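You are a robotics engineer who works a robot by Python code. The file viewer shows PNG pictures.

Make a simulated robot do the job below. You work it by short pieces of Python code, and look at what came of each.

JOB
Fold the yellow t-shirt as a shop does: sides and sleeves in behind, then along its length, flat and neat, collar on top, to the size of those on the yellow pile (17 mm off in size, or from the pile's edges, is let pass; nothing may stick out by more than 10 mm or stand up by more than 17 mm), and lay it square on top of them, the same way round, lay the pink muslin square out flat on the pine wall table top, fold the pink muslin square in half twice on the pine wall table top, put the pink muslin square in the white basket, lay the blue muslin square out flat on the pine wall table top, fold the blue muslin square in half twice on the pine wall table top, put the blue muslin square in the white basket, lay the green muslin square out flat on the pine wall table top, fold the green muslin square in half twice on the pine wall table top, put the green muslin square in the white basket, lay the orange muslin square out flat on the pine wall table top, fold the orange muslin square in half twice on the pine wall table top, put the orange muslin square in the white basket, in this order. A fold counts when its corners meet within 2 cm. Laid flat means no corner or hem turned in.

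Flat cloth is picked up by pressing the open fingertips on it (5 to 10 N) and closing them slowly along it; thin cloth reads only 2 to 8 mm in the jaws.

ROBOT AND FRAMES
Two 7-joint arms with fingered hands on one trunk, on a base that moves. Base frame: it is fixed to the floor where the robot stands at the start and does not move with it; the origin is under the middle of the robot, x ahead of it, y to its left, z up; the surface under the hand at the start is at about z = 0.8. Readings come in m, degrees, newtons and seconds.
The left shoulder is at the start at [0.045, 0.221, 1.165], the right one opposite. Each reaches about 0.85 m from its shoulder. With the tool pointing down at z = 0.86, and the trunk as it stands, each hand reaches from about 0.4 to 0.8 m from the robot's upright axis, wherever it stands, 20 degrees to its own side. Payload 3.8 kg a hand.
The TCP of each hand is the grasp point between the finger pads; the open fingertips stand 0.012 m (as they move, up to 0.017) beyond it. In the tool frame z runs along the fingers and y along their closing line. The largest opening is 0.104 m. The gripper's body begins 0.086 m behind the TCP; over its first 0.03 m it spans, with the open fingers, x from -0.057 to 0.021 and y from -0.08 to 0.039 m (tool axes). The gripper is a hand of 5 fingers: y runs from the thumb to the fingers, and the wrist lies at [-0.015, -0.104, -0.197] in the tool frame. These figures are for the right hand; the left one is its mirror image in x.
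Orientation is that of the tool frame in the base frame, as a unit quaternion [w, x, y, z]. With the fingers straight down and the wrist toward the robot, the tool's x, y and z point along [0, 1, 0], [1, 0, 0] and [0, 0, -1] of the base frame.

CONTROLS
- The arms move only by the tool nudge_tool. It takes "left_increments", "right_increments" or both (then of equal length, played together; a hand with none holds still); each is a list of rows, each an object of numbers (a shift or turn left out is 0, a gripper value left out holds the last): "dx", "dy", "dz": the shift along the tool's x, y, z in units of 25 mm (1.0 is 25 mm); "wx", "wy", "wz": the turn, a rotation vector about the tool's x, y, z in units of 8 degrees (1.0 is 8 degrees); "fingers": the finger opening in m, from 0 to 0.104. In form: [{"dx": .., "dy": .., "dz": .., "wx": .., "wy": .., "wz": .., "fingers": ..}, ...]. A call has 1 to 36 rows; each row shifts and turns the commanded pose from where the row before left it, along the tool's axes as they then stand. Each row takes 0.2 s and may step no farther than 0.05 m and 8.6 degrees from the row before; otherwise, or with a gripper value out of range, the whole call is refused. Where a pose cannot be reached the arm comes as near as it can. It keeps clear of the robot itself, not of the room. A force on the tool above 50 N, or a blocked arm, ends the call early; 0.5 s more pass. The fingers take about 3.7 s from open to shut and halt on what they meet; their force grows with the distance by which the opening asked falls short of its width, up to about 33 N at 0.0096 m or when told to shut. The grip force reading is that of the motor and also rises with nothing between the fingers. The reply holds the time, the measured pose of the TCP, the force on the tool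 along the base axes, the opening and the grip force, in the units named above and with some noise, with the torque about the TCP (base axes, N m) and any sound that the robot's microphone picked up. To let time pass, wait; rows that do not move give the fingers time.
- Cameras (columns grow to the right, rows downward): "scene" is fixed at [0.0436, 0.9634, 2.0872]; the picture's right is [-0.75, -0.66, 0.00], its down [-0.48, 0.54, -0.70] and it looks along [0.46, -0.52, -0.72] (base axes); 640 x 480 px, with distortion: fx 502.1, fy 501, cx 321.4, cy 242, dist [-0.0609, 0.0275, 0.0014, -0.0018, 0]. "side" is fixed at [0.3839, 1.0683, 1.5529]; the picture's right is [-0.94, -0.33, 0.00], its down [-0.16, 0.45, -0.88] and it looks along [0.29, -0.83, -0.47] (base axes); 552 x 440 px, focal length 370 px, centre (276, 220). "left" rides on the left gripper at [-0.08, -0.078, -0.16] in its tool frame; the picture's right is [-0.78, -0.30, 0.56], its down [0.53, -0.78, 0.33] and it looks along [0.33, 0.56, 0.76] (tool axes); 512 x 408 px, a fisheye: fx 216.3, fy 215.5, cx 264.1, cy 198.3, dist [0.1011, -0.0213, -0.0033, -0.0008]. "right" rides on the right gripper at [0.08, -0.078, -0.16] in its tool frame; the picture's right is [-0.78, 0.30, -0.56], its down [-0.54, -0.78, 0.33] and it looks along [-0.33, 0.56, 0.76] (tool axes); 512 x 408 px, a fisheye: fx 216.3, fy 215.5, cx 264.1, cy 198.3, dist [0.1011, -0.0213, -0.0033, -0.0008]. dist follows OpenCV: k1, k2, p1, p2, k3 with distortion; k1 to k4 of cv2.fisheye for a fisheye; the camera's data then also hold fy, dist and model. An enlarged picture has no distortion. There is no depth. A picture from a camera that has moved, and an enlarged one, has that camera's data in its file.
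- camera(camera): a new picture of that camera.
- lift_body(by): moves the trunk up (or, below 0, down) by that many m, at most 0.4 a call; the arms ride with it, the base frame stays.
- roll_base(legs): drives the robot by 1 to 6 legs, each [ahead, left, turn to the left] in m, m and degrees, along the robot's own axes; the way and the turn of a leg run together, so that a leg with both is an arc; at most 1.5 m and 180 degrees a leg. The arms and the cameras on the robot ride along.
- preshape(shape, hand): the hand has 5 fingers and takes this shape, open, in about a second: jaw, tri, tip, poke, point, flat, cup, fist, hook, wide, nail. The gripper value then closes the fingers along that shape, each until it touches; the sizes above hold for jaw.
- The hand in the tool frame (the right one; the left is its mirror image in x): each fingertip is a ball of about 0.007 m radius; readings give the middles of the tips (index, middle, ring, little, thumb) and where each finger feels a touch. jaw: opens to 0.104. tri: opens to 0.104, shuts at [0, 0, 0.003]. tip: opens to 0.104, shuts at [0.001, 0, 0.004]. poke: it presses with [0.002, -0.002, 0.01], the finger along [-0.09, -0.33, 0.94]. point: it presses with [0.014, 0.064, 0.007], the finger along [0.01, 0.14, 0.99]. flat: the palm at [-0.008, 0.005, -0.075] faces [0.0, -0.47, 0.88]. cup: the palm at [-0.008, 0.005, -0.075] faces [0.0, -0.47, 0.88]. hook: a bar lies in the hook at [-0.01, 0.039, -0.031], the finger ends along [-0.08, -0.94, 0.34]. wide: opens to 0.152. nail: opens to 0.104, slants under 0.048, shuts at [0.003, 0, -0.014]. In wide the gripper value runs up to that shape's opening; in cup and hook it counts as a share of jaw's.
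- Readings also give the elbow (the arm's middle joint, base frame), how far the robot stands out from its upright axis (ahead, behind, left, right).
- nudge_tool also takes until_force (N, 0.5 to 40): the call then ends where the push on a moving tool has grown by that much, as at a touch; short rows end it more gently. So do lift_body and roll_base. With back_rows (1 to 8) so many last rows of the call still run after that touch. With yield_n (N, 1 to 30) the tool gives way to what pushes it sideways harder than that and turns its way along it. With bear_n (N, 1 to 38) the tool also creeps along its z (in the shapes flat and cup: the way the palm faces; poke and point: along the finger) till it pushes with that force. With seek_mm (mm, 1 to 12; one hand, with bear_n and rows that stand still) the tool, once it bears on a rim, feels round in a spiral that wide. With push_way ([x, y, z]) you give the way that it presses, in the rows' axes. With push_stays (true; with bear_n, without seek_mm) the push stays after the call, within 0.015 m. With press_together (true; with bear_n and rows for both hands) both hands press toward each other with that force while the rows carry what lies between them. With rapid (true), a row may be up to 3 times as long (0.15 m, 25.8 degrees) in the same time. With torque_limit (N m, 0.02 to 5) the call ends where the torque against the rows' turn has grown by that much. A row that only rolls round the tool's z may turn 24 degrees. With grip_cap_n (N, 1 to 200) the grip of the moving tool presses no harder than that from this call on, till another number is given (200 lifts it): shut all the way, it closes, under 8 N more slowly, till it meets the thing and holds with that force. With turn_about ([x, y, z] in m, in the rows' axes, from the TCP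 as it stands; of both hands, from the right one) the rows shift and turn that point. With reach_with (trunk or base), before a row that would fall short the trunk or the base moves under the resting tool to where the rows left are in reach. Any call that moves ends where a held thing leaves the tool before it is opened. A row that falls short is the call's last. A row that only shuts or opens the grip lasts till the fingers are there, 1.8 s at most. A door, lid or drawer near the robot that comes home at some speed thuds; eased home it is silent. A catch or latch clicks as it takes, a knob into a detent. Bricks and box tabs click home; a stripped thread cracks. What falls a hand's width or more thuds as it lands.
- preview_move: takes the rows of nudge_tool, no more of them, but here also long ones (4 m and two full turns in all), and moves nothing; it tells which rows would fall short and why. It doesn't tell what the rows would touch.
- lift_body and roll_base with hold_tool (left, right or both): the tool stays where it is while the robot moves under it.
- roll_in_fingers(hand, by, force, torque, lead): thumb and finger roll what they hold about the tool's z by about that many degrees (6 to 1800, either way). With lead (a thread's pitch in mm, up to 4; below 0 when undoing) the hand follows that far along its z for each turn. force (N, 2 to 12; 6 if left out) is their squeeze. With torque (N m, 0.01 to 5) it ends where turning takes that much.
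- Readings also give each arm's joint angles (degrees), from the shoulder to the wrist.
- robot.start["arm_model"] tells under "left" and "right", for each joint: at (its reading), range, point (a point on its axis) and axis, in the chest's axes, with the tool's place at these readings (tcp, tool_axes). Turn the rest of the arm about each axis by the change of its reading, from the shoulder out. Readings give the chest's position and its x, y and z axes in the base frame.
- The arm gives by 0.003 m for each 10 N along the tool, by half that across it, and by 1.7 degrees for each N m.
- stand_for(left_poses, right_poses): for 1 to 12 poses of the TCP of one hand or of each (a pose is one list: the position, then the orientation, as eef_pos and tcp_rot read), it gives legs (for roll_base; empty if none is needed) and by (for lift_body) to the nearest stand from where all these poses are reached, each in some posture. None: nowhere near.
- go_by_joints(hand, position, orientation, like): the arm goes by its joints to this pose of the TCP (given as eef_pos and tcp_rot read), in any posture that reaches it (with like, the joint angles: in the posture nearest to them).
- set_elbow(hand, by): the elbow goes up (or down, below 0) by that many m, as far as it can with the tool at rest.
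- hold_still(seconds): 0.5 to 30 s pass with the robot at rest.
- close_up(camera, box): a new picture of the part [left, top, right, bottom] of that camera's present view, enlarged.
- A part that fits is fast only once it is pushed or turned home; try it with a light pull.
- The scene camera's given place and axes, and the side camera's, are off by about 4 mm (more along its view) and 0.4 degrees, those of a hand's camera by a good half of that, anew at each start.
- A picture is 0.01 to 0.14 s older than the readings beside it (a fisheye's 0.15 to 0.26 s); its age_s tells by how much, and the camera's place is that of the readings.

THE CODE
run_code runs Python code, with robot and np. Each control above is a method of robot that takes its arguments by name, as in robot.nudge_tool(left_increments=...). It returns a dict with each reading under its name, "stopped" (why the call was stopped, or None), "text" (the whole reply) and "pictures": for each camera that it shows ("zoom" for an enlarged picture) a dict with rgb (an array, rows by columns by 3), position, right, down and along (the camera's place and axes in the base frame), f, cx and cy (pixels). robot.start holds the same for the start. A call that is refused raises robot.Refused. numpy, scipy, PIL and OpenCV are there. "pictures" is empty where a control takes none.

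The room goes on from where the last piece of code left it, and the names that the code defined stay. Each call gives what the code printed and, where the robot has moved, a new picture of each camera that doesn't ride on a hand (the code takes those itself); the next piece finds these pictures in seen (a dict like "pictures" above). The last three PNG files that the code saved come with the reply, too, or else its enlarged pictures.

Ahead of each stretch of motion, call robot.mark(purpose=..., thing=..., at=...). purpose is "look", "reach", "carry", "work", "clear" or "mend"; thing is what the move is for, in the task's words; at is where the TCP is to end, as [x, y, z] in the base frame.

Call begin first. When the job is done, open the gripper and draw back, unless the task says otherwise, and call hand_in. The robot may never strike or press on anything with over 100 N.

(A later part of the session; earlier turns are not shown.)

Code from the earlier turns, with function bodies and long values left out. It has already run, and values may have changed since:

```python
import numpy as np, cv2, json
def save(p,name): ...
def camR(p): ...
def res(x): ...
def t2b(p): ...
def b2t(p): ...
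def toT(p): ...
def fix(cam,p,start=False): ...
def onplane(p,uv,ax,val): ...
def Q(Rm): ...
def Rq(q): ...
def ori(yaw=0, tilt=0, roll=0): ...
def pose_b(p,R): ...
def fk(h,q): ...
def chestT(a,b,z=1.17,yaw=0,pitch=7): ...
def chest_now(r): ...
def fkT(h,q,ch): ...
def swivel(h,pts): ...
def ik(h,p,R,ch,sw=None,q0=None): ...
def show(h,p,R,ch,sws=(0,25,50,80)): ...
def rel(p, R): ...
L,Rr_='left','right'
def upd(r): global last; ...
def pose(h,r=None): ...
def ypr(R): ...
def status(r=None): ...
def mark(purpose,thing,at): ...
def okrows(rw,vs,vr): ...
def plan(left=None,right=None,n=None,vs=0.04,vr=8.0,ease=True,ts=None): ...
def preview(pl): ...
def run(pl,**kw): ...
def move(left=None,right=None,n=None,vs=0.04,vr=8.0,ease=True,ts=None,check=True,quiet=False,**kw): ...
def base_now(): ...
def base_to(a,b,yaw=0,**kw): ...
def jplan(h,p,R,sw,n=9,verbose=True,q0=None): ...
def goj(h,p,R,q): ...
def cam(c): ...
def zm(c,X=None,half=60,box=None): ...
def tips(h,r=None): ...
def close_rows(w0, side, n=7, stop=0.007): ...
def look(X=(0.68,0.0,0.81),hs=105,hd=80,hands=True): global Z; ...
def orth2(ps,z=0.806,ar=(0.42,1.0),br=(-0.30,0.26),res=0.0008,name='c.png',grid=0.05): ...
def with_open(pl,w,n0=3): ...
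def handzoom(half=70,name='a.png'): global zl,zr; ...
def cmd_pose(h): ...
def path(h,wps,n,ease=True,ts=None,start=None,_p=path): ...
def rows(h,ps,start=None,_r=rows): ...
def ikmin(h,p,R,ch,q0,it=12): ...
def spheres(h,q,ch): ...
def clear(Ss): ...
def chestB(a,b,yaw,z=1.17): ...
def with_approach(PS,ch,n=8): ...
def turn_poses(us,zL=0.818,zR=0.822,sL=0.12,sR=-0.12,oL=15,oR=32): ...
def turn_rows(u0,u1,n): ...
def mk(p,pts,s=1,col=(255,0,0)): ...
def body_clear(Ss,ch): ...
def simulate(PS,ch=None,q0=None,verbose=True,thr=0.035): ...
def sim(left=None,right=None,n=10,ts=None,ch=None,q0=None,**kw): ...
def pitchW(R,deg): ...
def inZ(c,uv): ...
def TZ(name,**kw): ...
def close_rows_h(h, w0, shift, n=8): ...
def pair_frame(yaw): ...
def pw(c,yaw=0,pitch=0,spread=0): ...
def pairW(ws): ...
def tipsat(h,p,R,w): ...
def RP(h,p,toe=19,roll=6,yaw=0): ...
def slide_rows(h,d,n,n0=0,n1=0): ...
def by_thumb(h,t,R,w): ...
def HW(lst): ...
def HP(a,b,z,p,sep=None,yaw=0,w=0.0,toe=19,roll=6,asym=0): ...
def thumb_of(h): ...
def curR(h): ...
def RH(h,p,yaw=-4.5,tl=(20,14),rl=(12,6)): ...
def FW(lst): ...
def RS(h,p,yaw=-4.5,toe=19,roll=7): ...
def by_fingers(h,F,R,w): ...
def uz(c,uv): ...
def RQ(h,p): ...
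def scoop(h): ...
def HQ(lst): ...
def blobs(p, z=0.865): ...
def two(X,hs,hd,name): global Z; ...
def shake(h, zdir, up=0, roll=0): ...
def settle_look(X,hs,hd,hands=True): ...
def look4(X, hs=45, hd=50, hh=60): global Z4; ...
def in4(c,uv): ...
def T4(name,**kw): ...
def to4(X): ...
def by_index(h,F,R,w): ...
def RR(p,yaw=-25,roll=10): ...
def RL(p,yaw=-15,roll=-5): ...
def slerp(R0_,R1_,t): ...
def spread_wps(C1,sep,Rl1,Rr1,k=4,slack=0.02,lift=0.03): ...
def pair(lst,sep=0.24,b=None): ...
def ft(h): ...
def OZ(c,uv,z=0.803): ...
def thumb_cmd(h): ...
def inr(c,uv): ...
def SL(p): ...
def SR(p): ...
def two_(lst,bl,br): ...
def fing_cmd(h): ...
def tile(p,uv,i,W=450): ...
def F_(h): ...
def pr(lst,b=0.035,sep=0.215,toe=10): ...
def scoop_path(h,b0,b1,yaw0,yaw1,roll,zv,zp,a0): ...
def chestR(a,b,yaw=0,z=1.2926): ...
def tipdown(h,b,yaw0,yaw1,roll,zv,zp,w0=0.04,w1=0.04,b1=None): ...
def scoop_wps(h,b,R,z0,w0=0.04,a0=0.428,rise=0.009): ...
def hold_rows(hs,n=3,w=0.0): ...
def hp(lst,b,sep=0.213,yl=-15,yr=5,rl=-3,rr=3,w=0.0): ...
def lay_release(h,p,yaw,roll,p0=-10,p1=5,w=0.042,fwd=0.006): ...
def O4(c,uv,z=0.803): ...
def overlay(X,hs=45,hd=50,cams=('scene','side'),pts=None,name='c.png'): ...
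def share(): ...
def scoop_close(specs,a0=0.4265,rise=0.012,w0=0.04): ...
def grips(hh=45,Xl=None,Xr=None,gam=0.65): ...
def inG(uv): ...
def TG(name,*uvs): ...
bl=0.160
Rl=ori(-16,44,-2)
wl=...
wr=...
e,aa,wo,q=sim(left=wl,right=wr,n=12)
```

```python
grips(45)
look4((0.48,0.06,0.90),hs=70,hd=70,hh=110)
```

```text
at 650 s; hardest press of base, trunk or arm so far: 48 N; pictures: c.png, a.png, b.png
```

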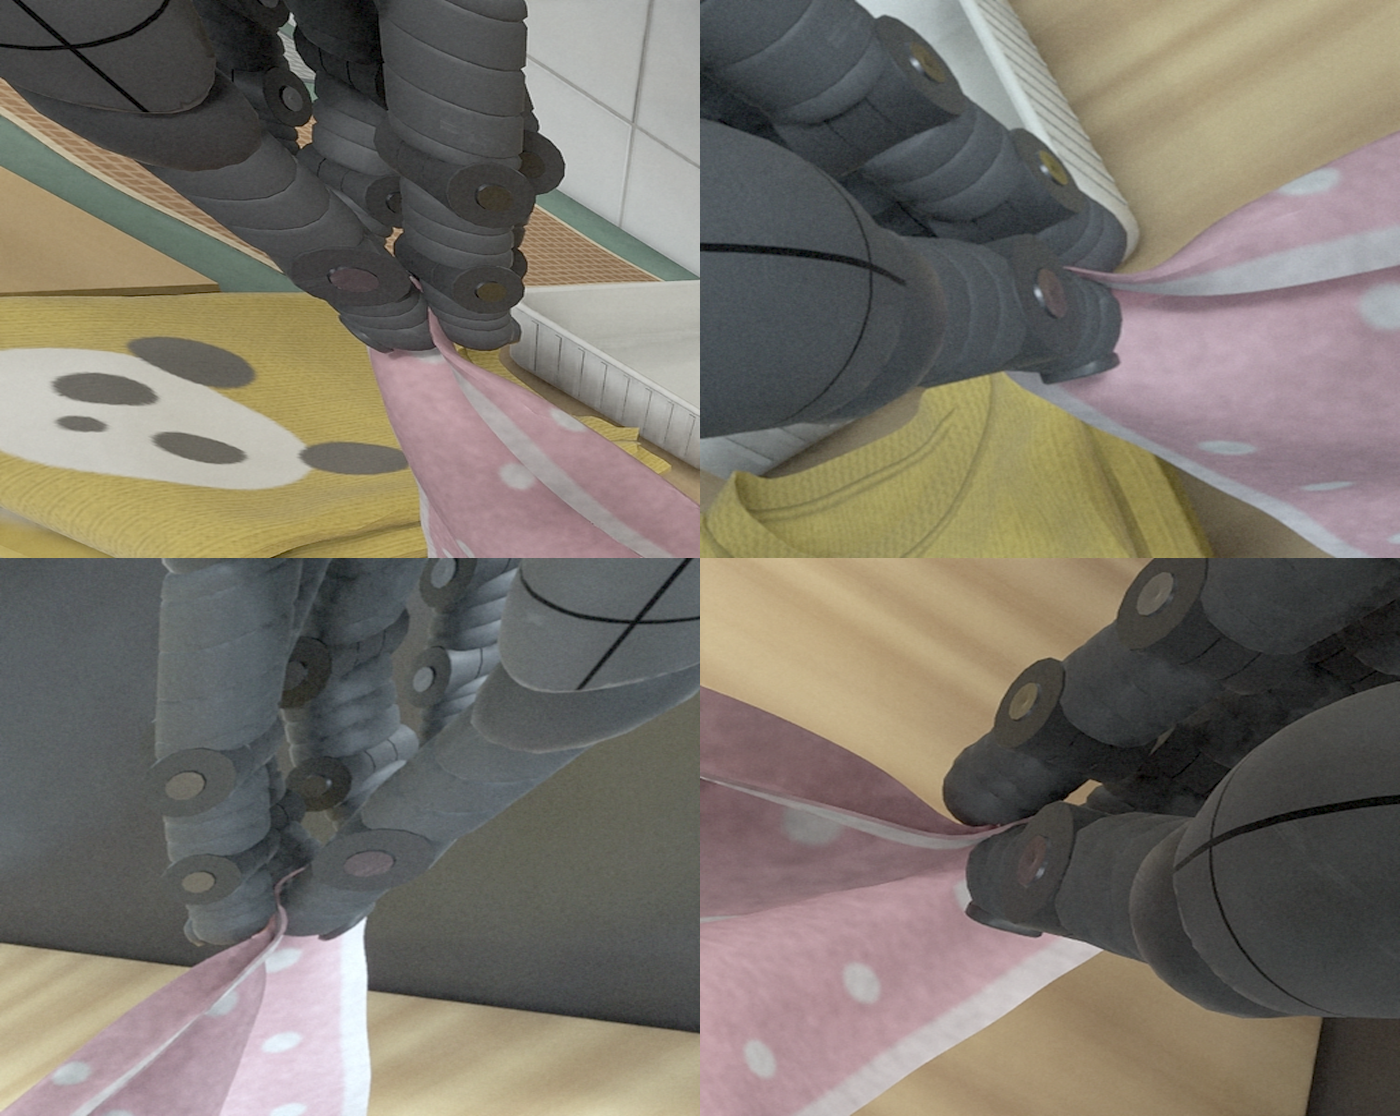

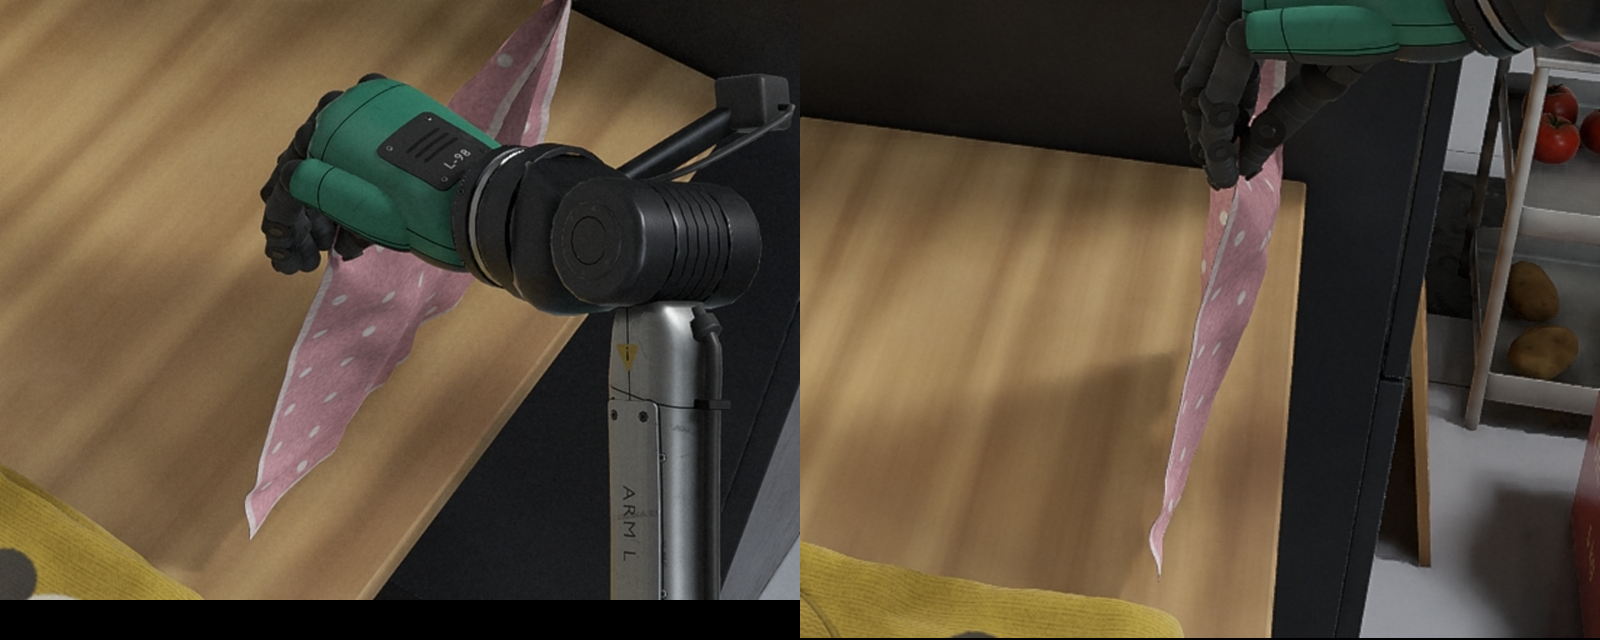

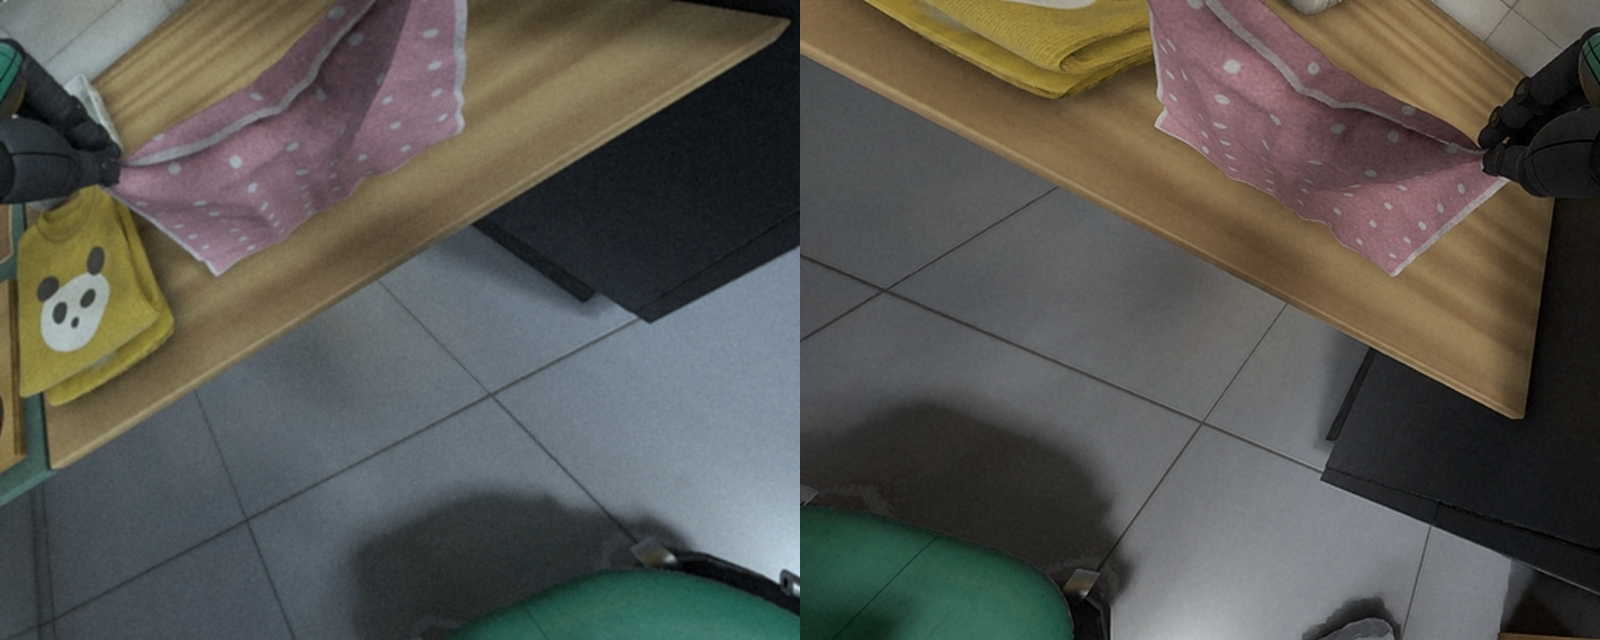

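```python
T4('BL',scene=(251,540),side=(1160,580),left=(216,276),right=(1155,126))
T4('BR',left=(463,133),right=(1395,277))
T4('hem kink',left=(286,108),right=(1303,82))
```

```text
BL [0.483  0.1901 0.8277] [array([ 1.3, -0.9]), array([0.4, 0.9]), array([-1.6, -0.7]), array([-0.2,  1.4])]
BR [ 0.4683 -0.0728  0.8319] [array([-3.3, -2.5]), array([-1.9,  2.9])]
hem kink [0.4459 0.0683 1.0465] [array([-3.4, -3.9]), array([-3.9,  3.8])]
at 650 s; hardest press of base, trunk or arm so far: 48 N; pictures: none, as the robot has not moved
```

```python
def hp2(lst,b,yl=-10,yr=6,rl=-3,rr=3,w=0.0):
    return dict(left=[((a,b+s/2,z-0.0015),ori(yl,p,rl),w) for a,z,p,s in lst],right=[((a,b-s/2,z+0.0015),ori(yr,p,rr),w) for a,z,p,s in lst])
W=hp2([(0.448,1.056,16,0.208),(0.464,1.036,13,0.211),(0.52,0.99,10,0.212),(0.575,0.94,7,0.212),(0.596,0.905,6,0.212)],0.0615)
e,aa,wo,q=sim(**W,n=14); assert aa[0]>0.005
move(**W,n=20,ts=[0.22,0.36,0.6,0.84,1])
look4((0.53,0.06,0.83),hs=70,hd=70,hh=170)
```

```text
err {'left': 0.0002, 'right': 0} arm-arm (0.046, 'cam', 'cam', 13) {}
   left [ 46.   1. -38.  60.  11. -55.  27.] sw28 E [0.19 0.38 1.08]
   right [ 34.  15. -14.  72.  21. -58.   4.] sw22 E [ 0.15 -0.12  1.05]
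t 660.4 base [-0.049  0.167] 0.05 chest z 1.279
  left [0.5953 0.1679 0.9039] ytr [-9.8  6.1 -3. ] w 0.0 g 14.0 F [-0.1  0.1  0.5] E [0.2  0.39 1.09] sw35 [ 48   4 -44  60  14 -54  32]
  right [ 0.5962 -0.0443  0.9062] ytr [6.  6.2 2.9] w 0.0 g 14.2 F [0.1 0.1 0. ] E [ 0.15 -0.12  1.05] sw21 [ 34  15 -14  73  20 -58   4]
at 666 s; hardest press of base, trunk or arm so far: 48 N; pictures: scene, side, a.png, b.png
```

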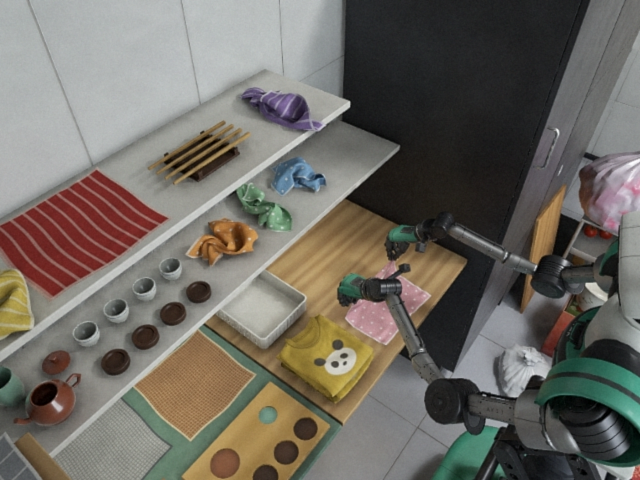

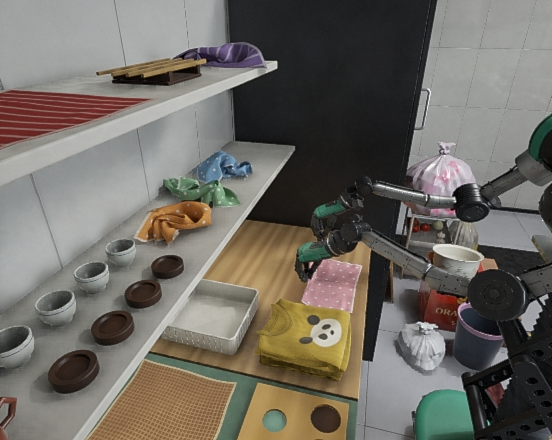

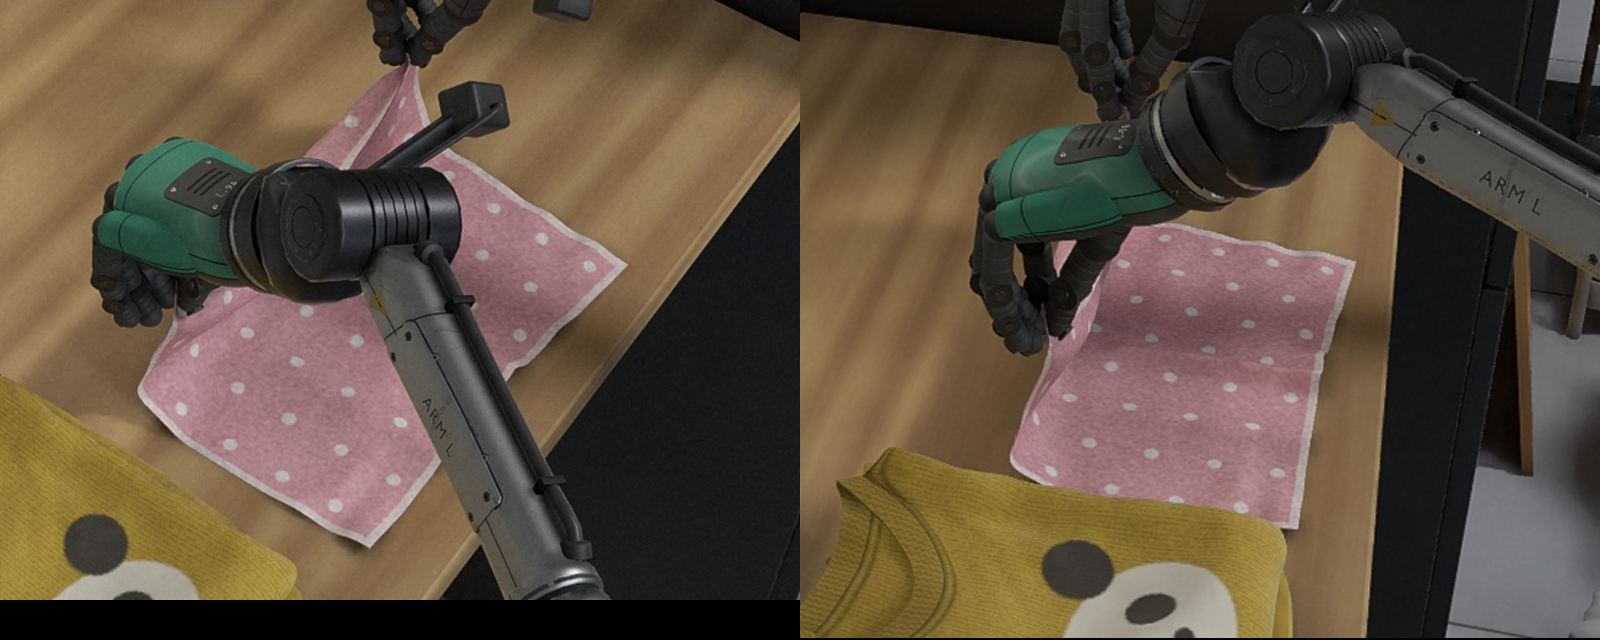

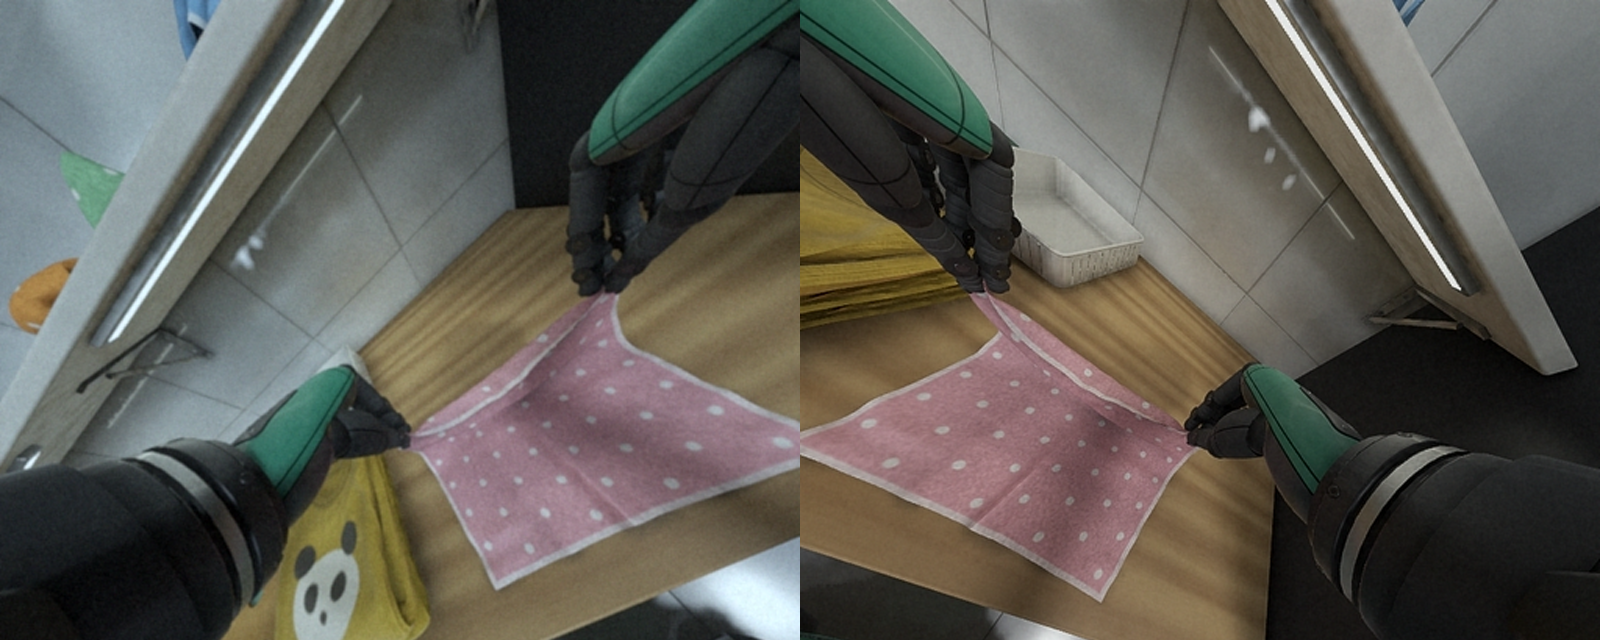

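```python
BLc=T4('BL',scene=(371,547),side=(1298,528),left=(497,589)); BRc=T4('BR',scene=(627,265),side=(1355,262),right=(1102,602))
print('held offsets: hang BL-TCP b',0.1901-0.1637,'BR',-0.0728+0.0403)
W=hp2([(0.565,0.893,9,0.216),(0.53,0.868,13,0.220)],0.0615)
move(**W,n=9)
look4((0.51,0.06,0.83),hs=65,hd=65,hh=150)
```

```text
BL [0.4626 0.189  0.8058] [array([ 2.4, -0. ]), array([1.2, 0.6]), array([-1.4, -1.7])]
BR [ 0.4494 -0.0632  0.8002] [array([ 1.1, -0.7]), array([0.3, 0.3]), array([-0.1, -0.7])]
held offsets: hang BL-TCP b 0.02639999999999998 BR -0.0325
t 674.0 base [-0.049  0.167] 0.05 chest z 1.279
  left [0.5299 0.1717 0.8665] ytr [-10.2  12.7  -2.9] w 0.0 g 14.2 F [-0.1 -0.2  0.4] E [0.13 0.43 1.04] sw33 [ 32  12 -46  81   1 -52  42]
  right [ 0.5296 -0.0486  0.8701] ytr [ 6.  12.9  3.3] w 0.0 g 14.0 F [ 0.3  0.3 -0.1] E [ 0.06 -0.14  1.01] sw24 [ 14  18 -11  91  18 -49   8]
at 678 s; hardest press of base, trunk or arm so far: 48 N; pictures: scene, side, a.png, b.png
```

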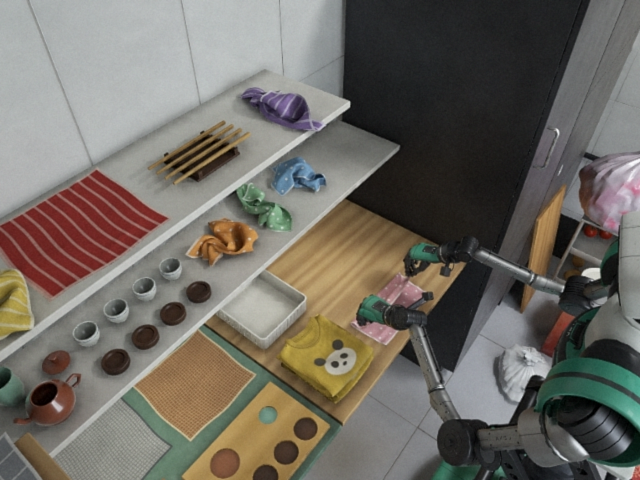

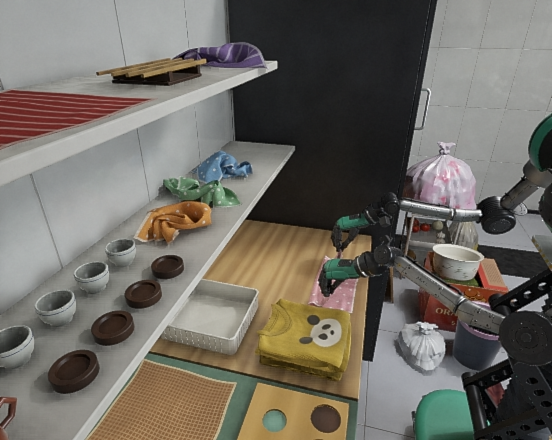

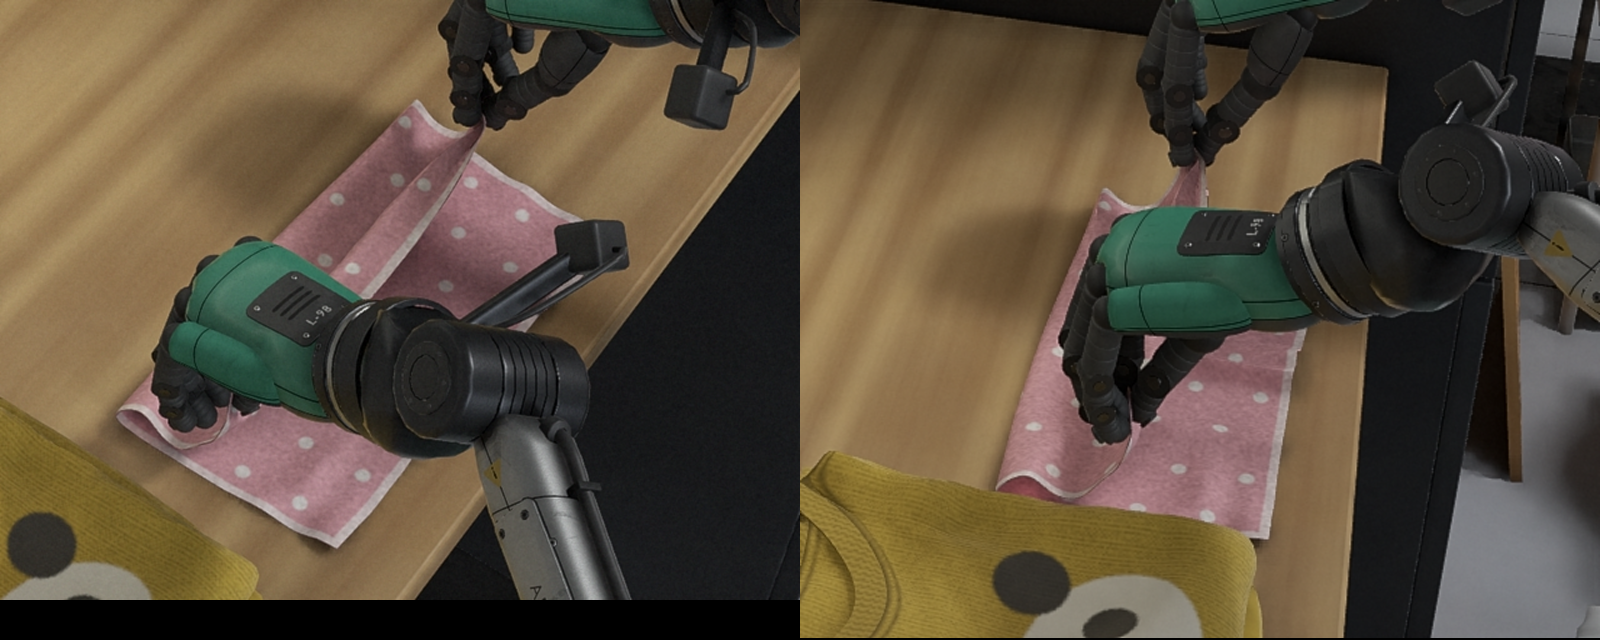

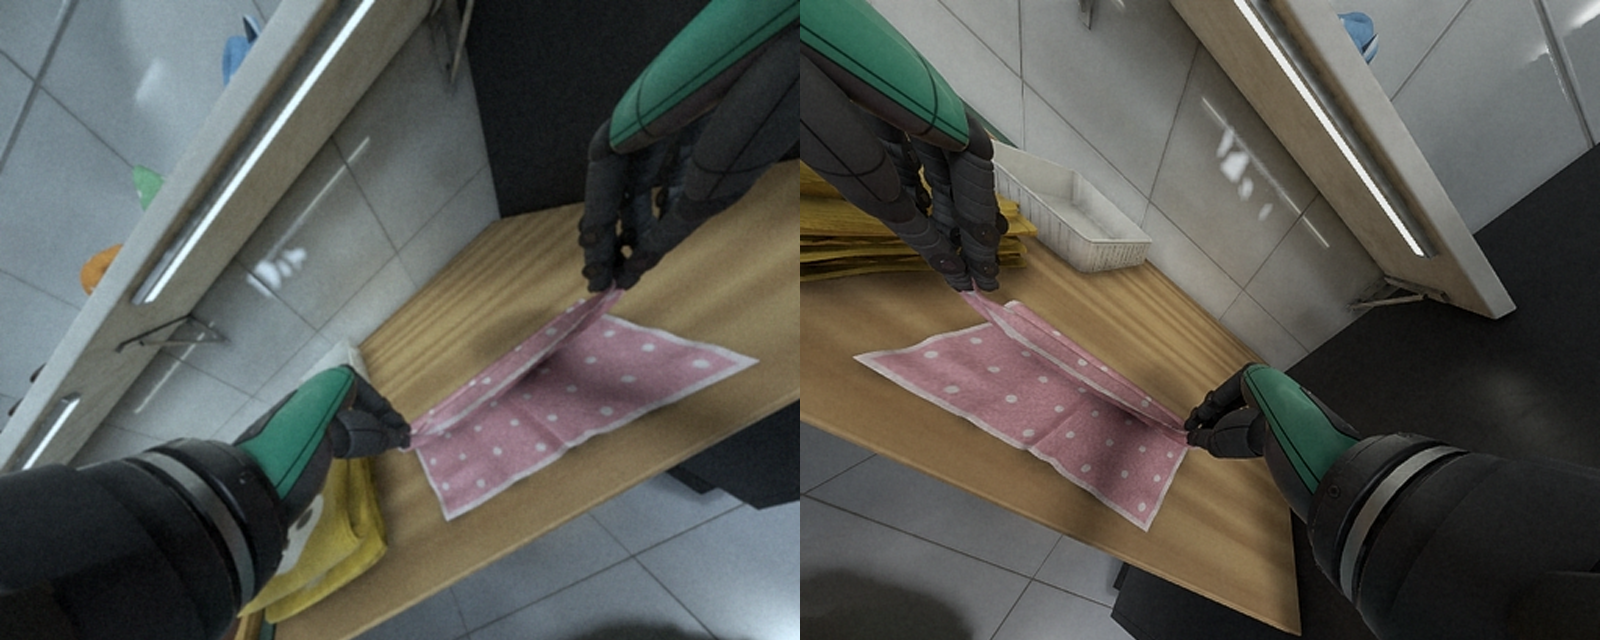

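```python
grips(55,gam=0.8)
a_=zm('left',(0.525,0.05,0.85),75); b_=zm('right',(0.525,0.07,0.85),75)
save(np.hstack([cv2.resize(p['rgb'],(800,638),interpolation=cv2.INTER_CUBIC) for p in(a_,b_)]),'a.png')
```

```text
at 678 s; hardest press of base, trunk or arm so far: 48 N; pictures: c.png, a.png
```

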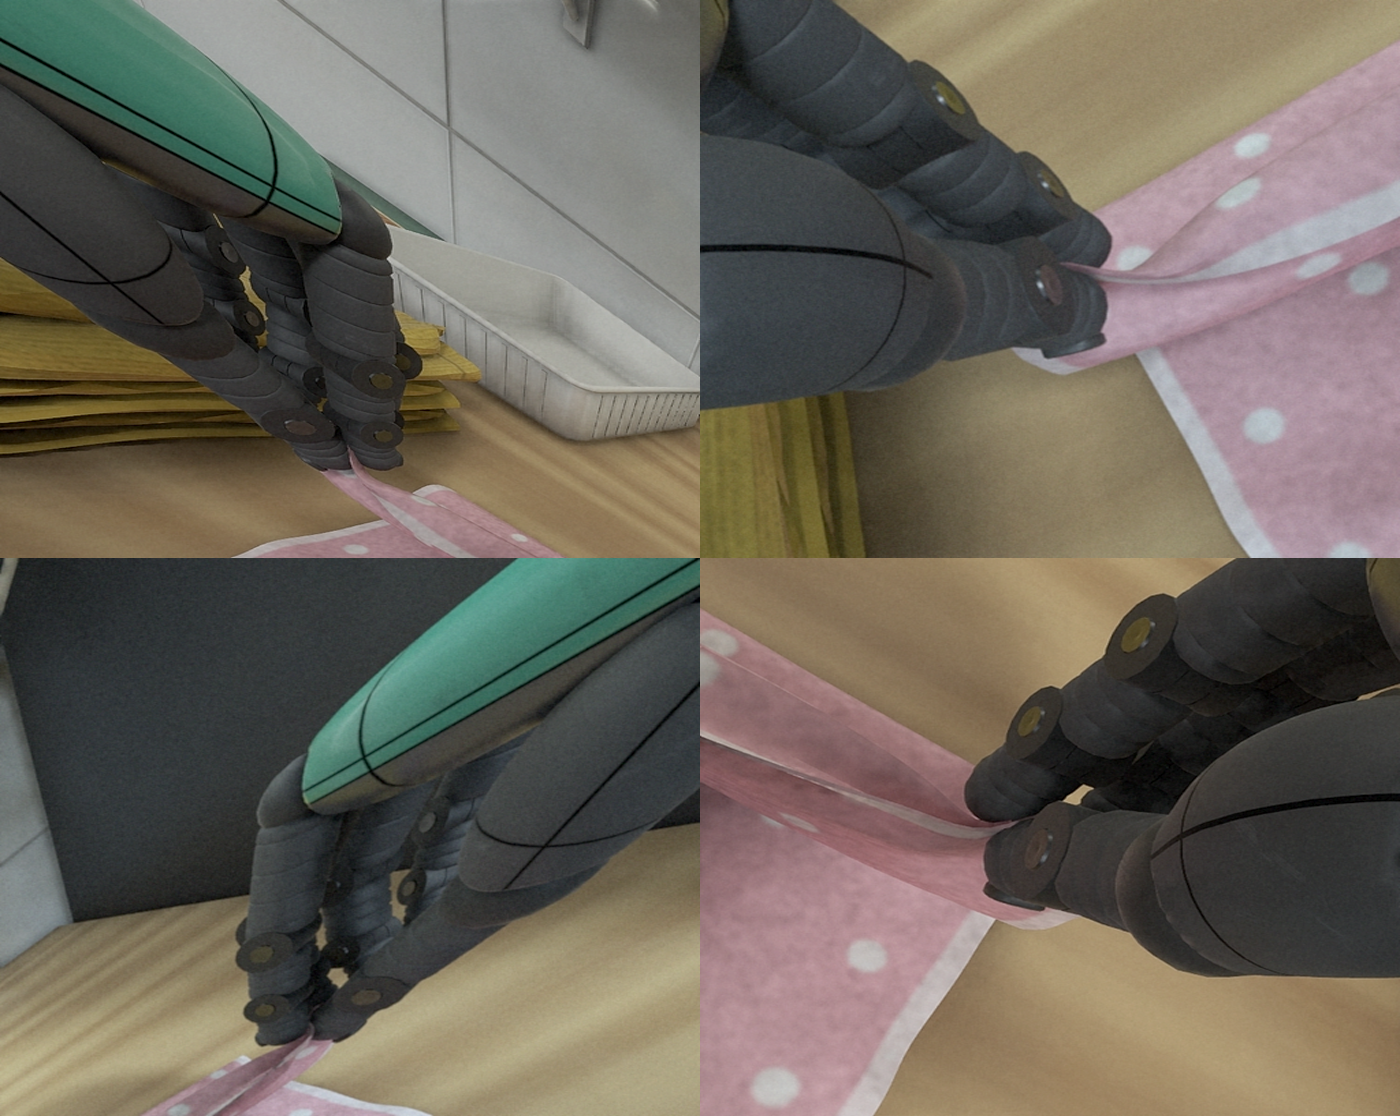

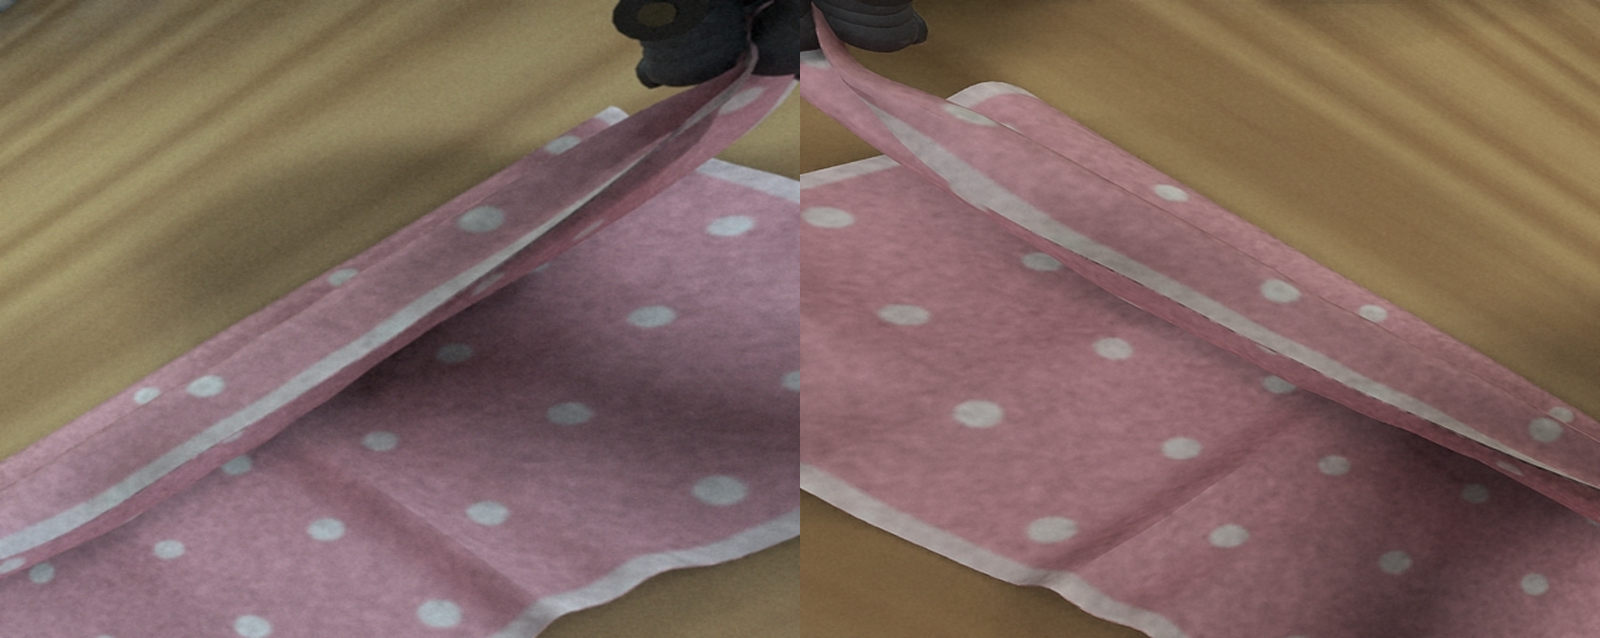

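```python
W=dict(left=[((0.508,0.1750,0.848),ori(-8,10,-3),0.0)],right=[((0.498,-0.052,0.851),ori(4,10,3),0.0)])
move(**W,n=7)
ft(L);ft(Rr_)
look4((0.50,0.06,0.83),hs=65,hd=65,hh=130)
```

```text
t 679.5 base [-0.049  0.167] 0.05 chest z 1.279
  left [0.5077 0.1746 0.8481] ytr [-8.1 10.2 -3.3] w 0.0 g 13.7 F [-0.2 -1.8  0.9] E [0.12 0.43 1.03] sw33 [ 30  13 -47  82   0 -54  45]
  right [ 0.4983 -0.0519  0.8511] ytr [ 4.1 10.   2.6] w 0.0 g 14.0 F [ 0.6  2.1 -0.2] E [ 0.04 -0.14  1.01] sw23 [ 10  18 -11  95  15 -52  10]
    left_width: 0.0
    left_gripper_force: 13.7
    left_fingertips: [[-0.0027, 0.0051, 0.0056], [0.0112, 0.0042, 0.0051], [0.0282, 0.0002, -0.0005], [0.0436, 0.0019, -0.0126], [0.0034, -0.0068, 0.0038]]
    right_width: 0.0
    right_gripper_force: 14.0
    right_fingertips: [[0.007, 0.0047, 0.0047], [-0.0107, 0.0047, 0.0045], [-0.0266, 0.001, -0.0006], [-0.0424, 0.0021, -0.0112], [-0.0009, -0.0058, 0.0032]]
at 680 s; hardest press of base, trunk or arm so far: 48 N; pictures: scene, side, a.png, b.png
```

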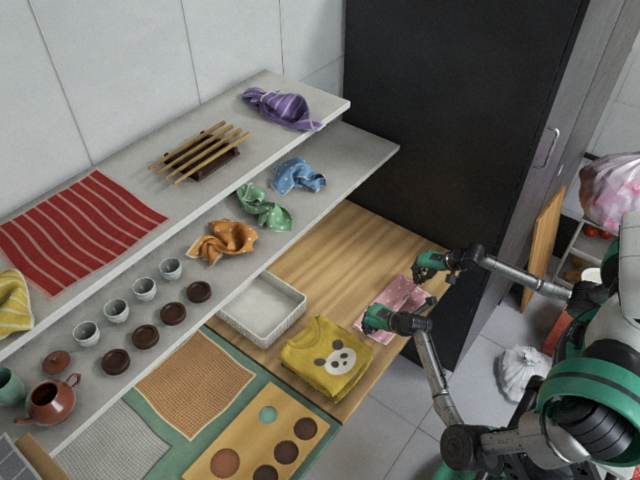

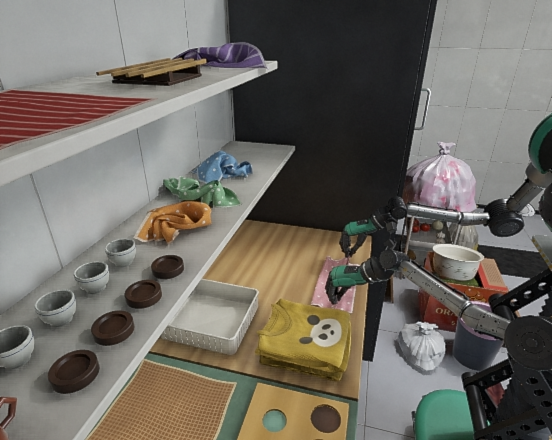

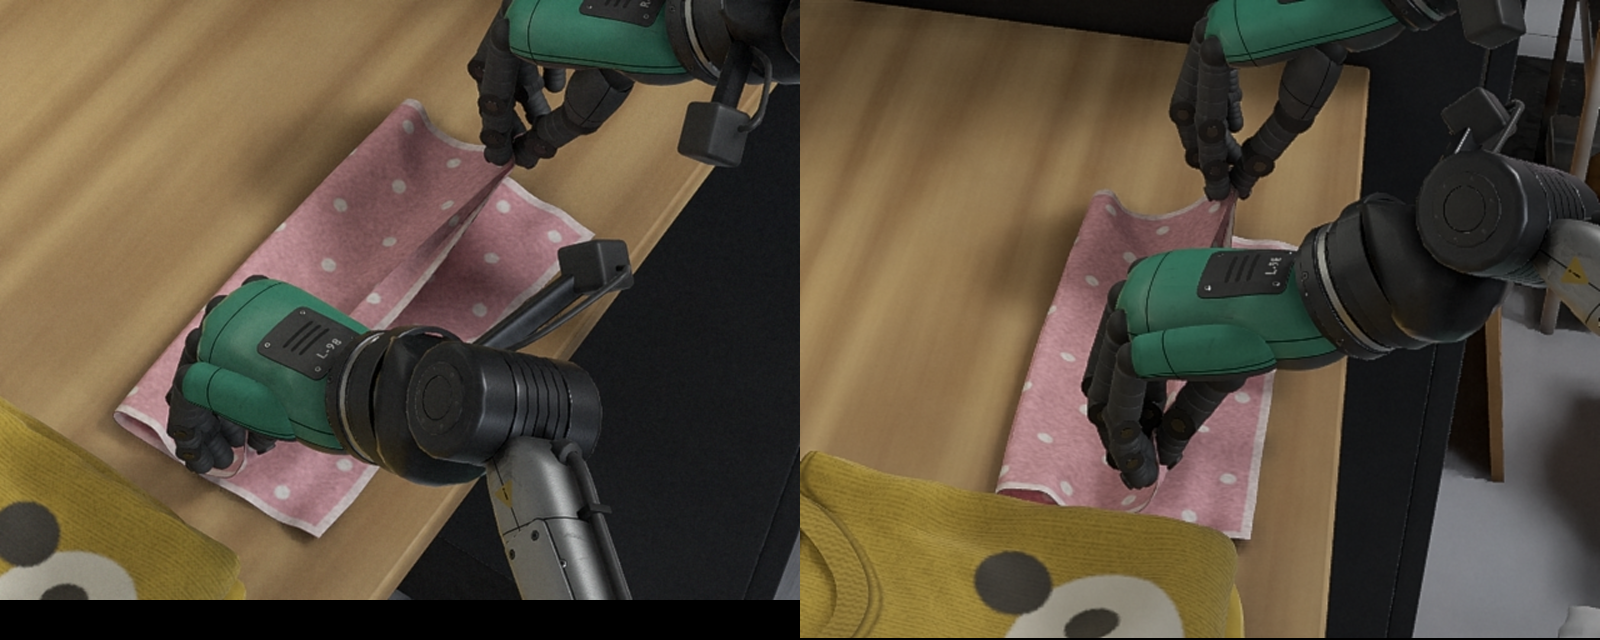

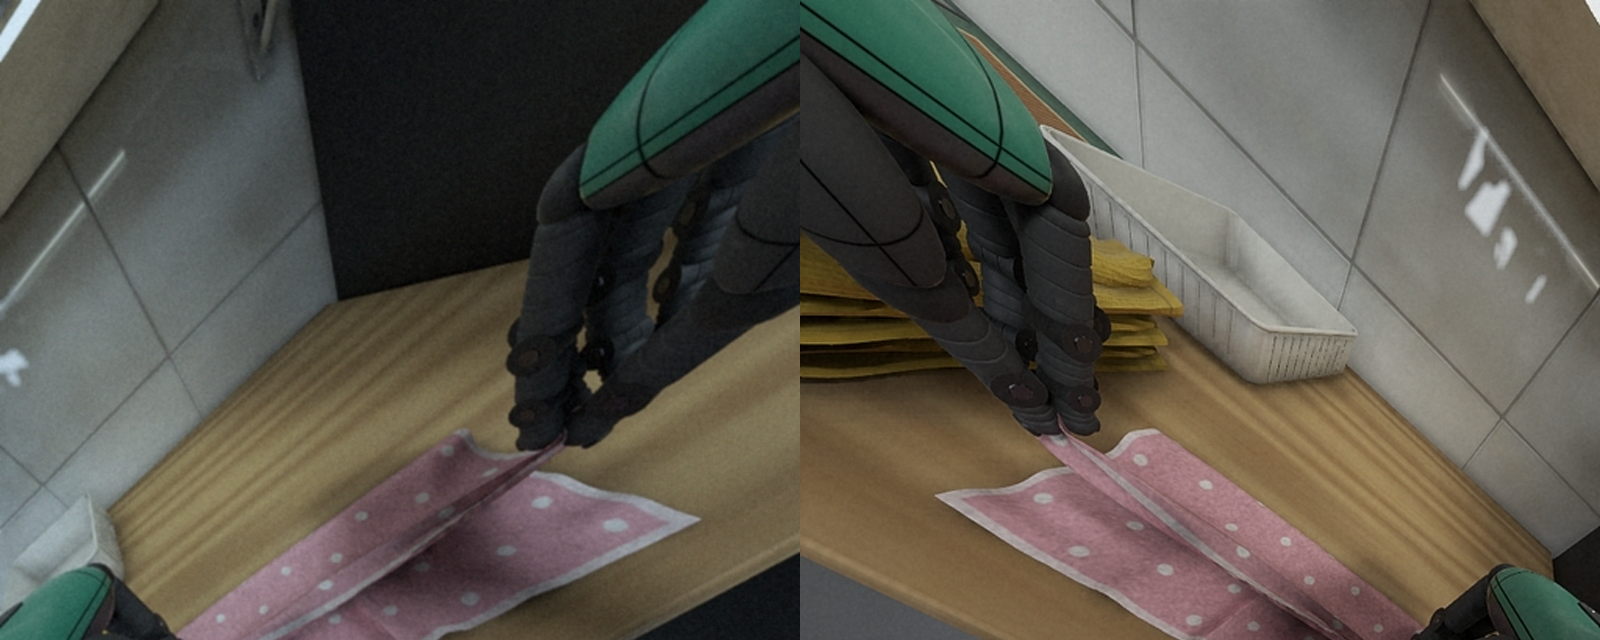

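```python
T4('foldL',scene=(113,412),right=(1140,431)); T4('foldR',scene=(413,99),side=(1098,190),left=(462,430))
W=dict(left=[((0.495,0.1742,0.828),ori(-6,12,-3),0.0)],right=[((0.483,-0.0515,0.831),ori(3,12,3),0.0)])
move(**W,n=6)
look4((0.51,0.06,0.82),hs=60,hd=60,hh=150)
```

```text
foldL [0.5787 0.1985 0.8114] [array([4.3, 8.4]), array([ 5.2, -1.9])]
foldR [ 0.5742 -0.0851  0.8041] [array([ 3., -2.]), array([0.3, 2.2]), array([-2. ,  0.1])]
t 681.2 base [-0.049  0.167] 0.05 chest z 1.279
  left [0.4954 0.1744 0.8276] ytr [-6.1 11.7 -2.8] w 0.0 g 13.9 F [-0.3 -1.3  0.4] E [0.11 0.43 1.02] sw31 [ 26  12 -48  82  -7 -52  50]
  right [ 0.4821 -0.0517  0.8305] ytr [ 2.7 11.9  3.3] w 0.0 g 14.6 F [0.6 1.6 0. ] E [ 0.02 -0.14  1.  ] sw22 [  4  18 -10  96  12 -46  12]
at 681 s; hardest press of base, trunk or arm so far: 48 N; pictures: scene, side, a.png, b.png
```

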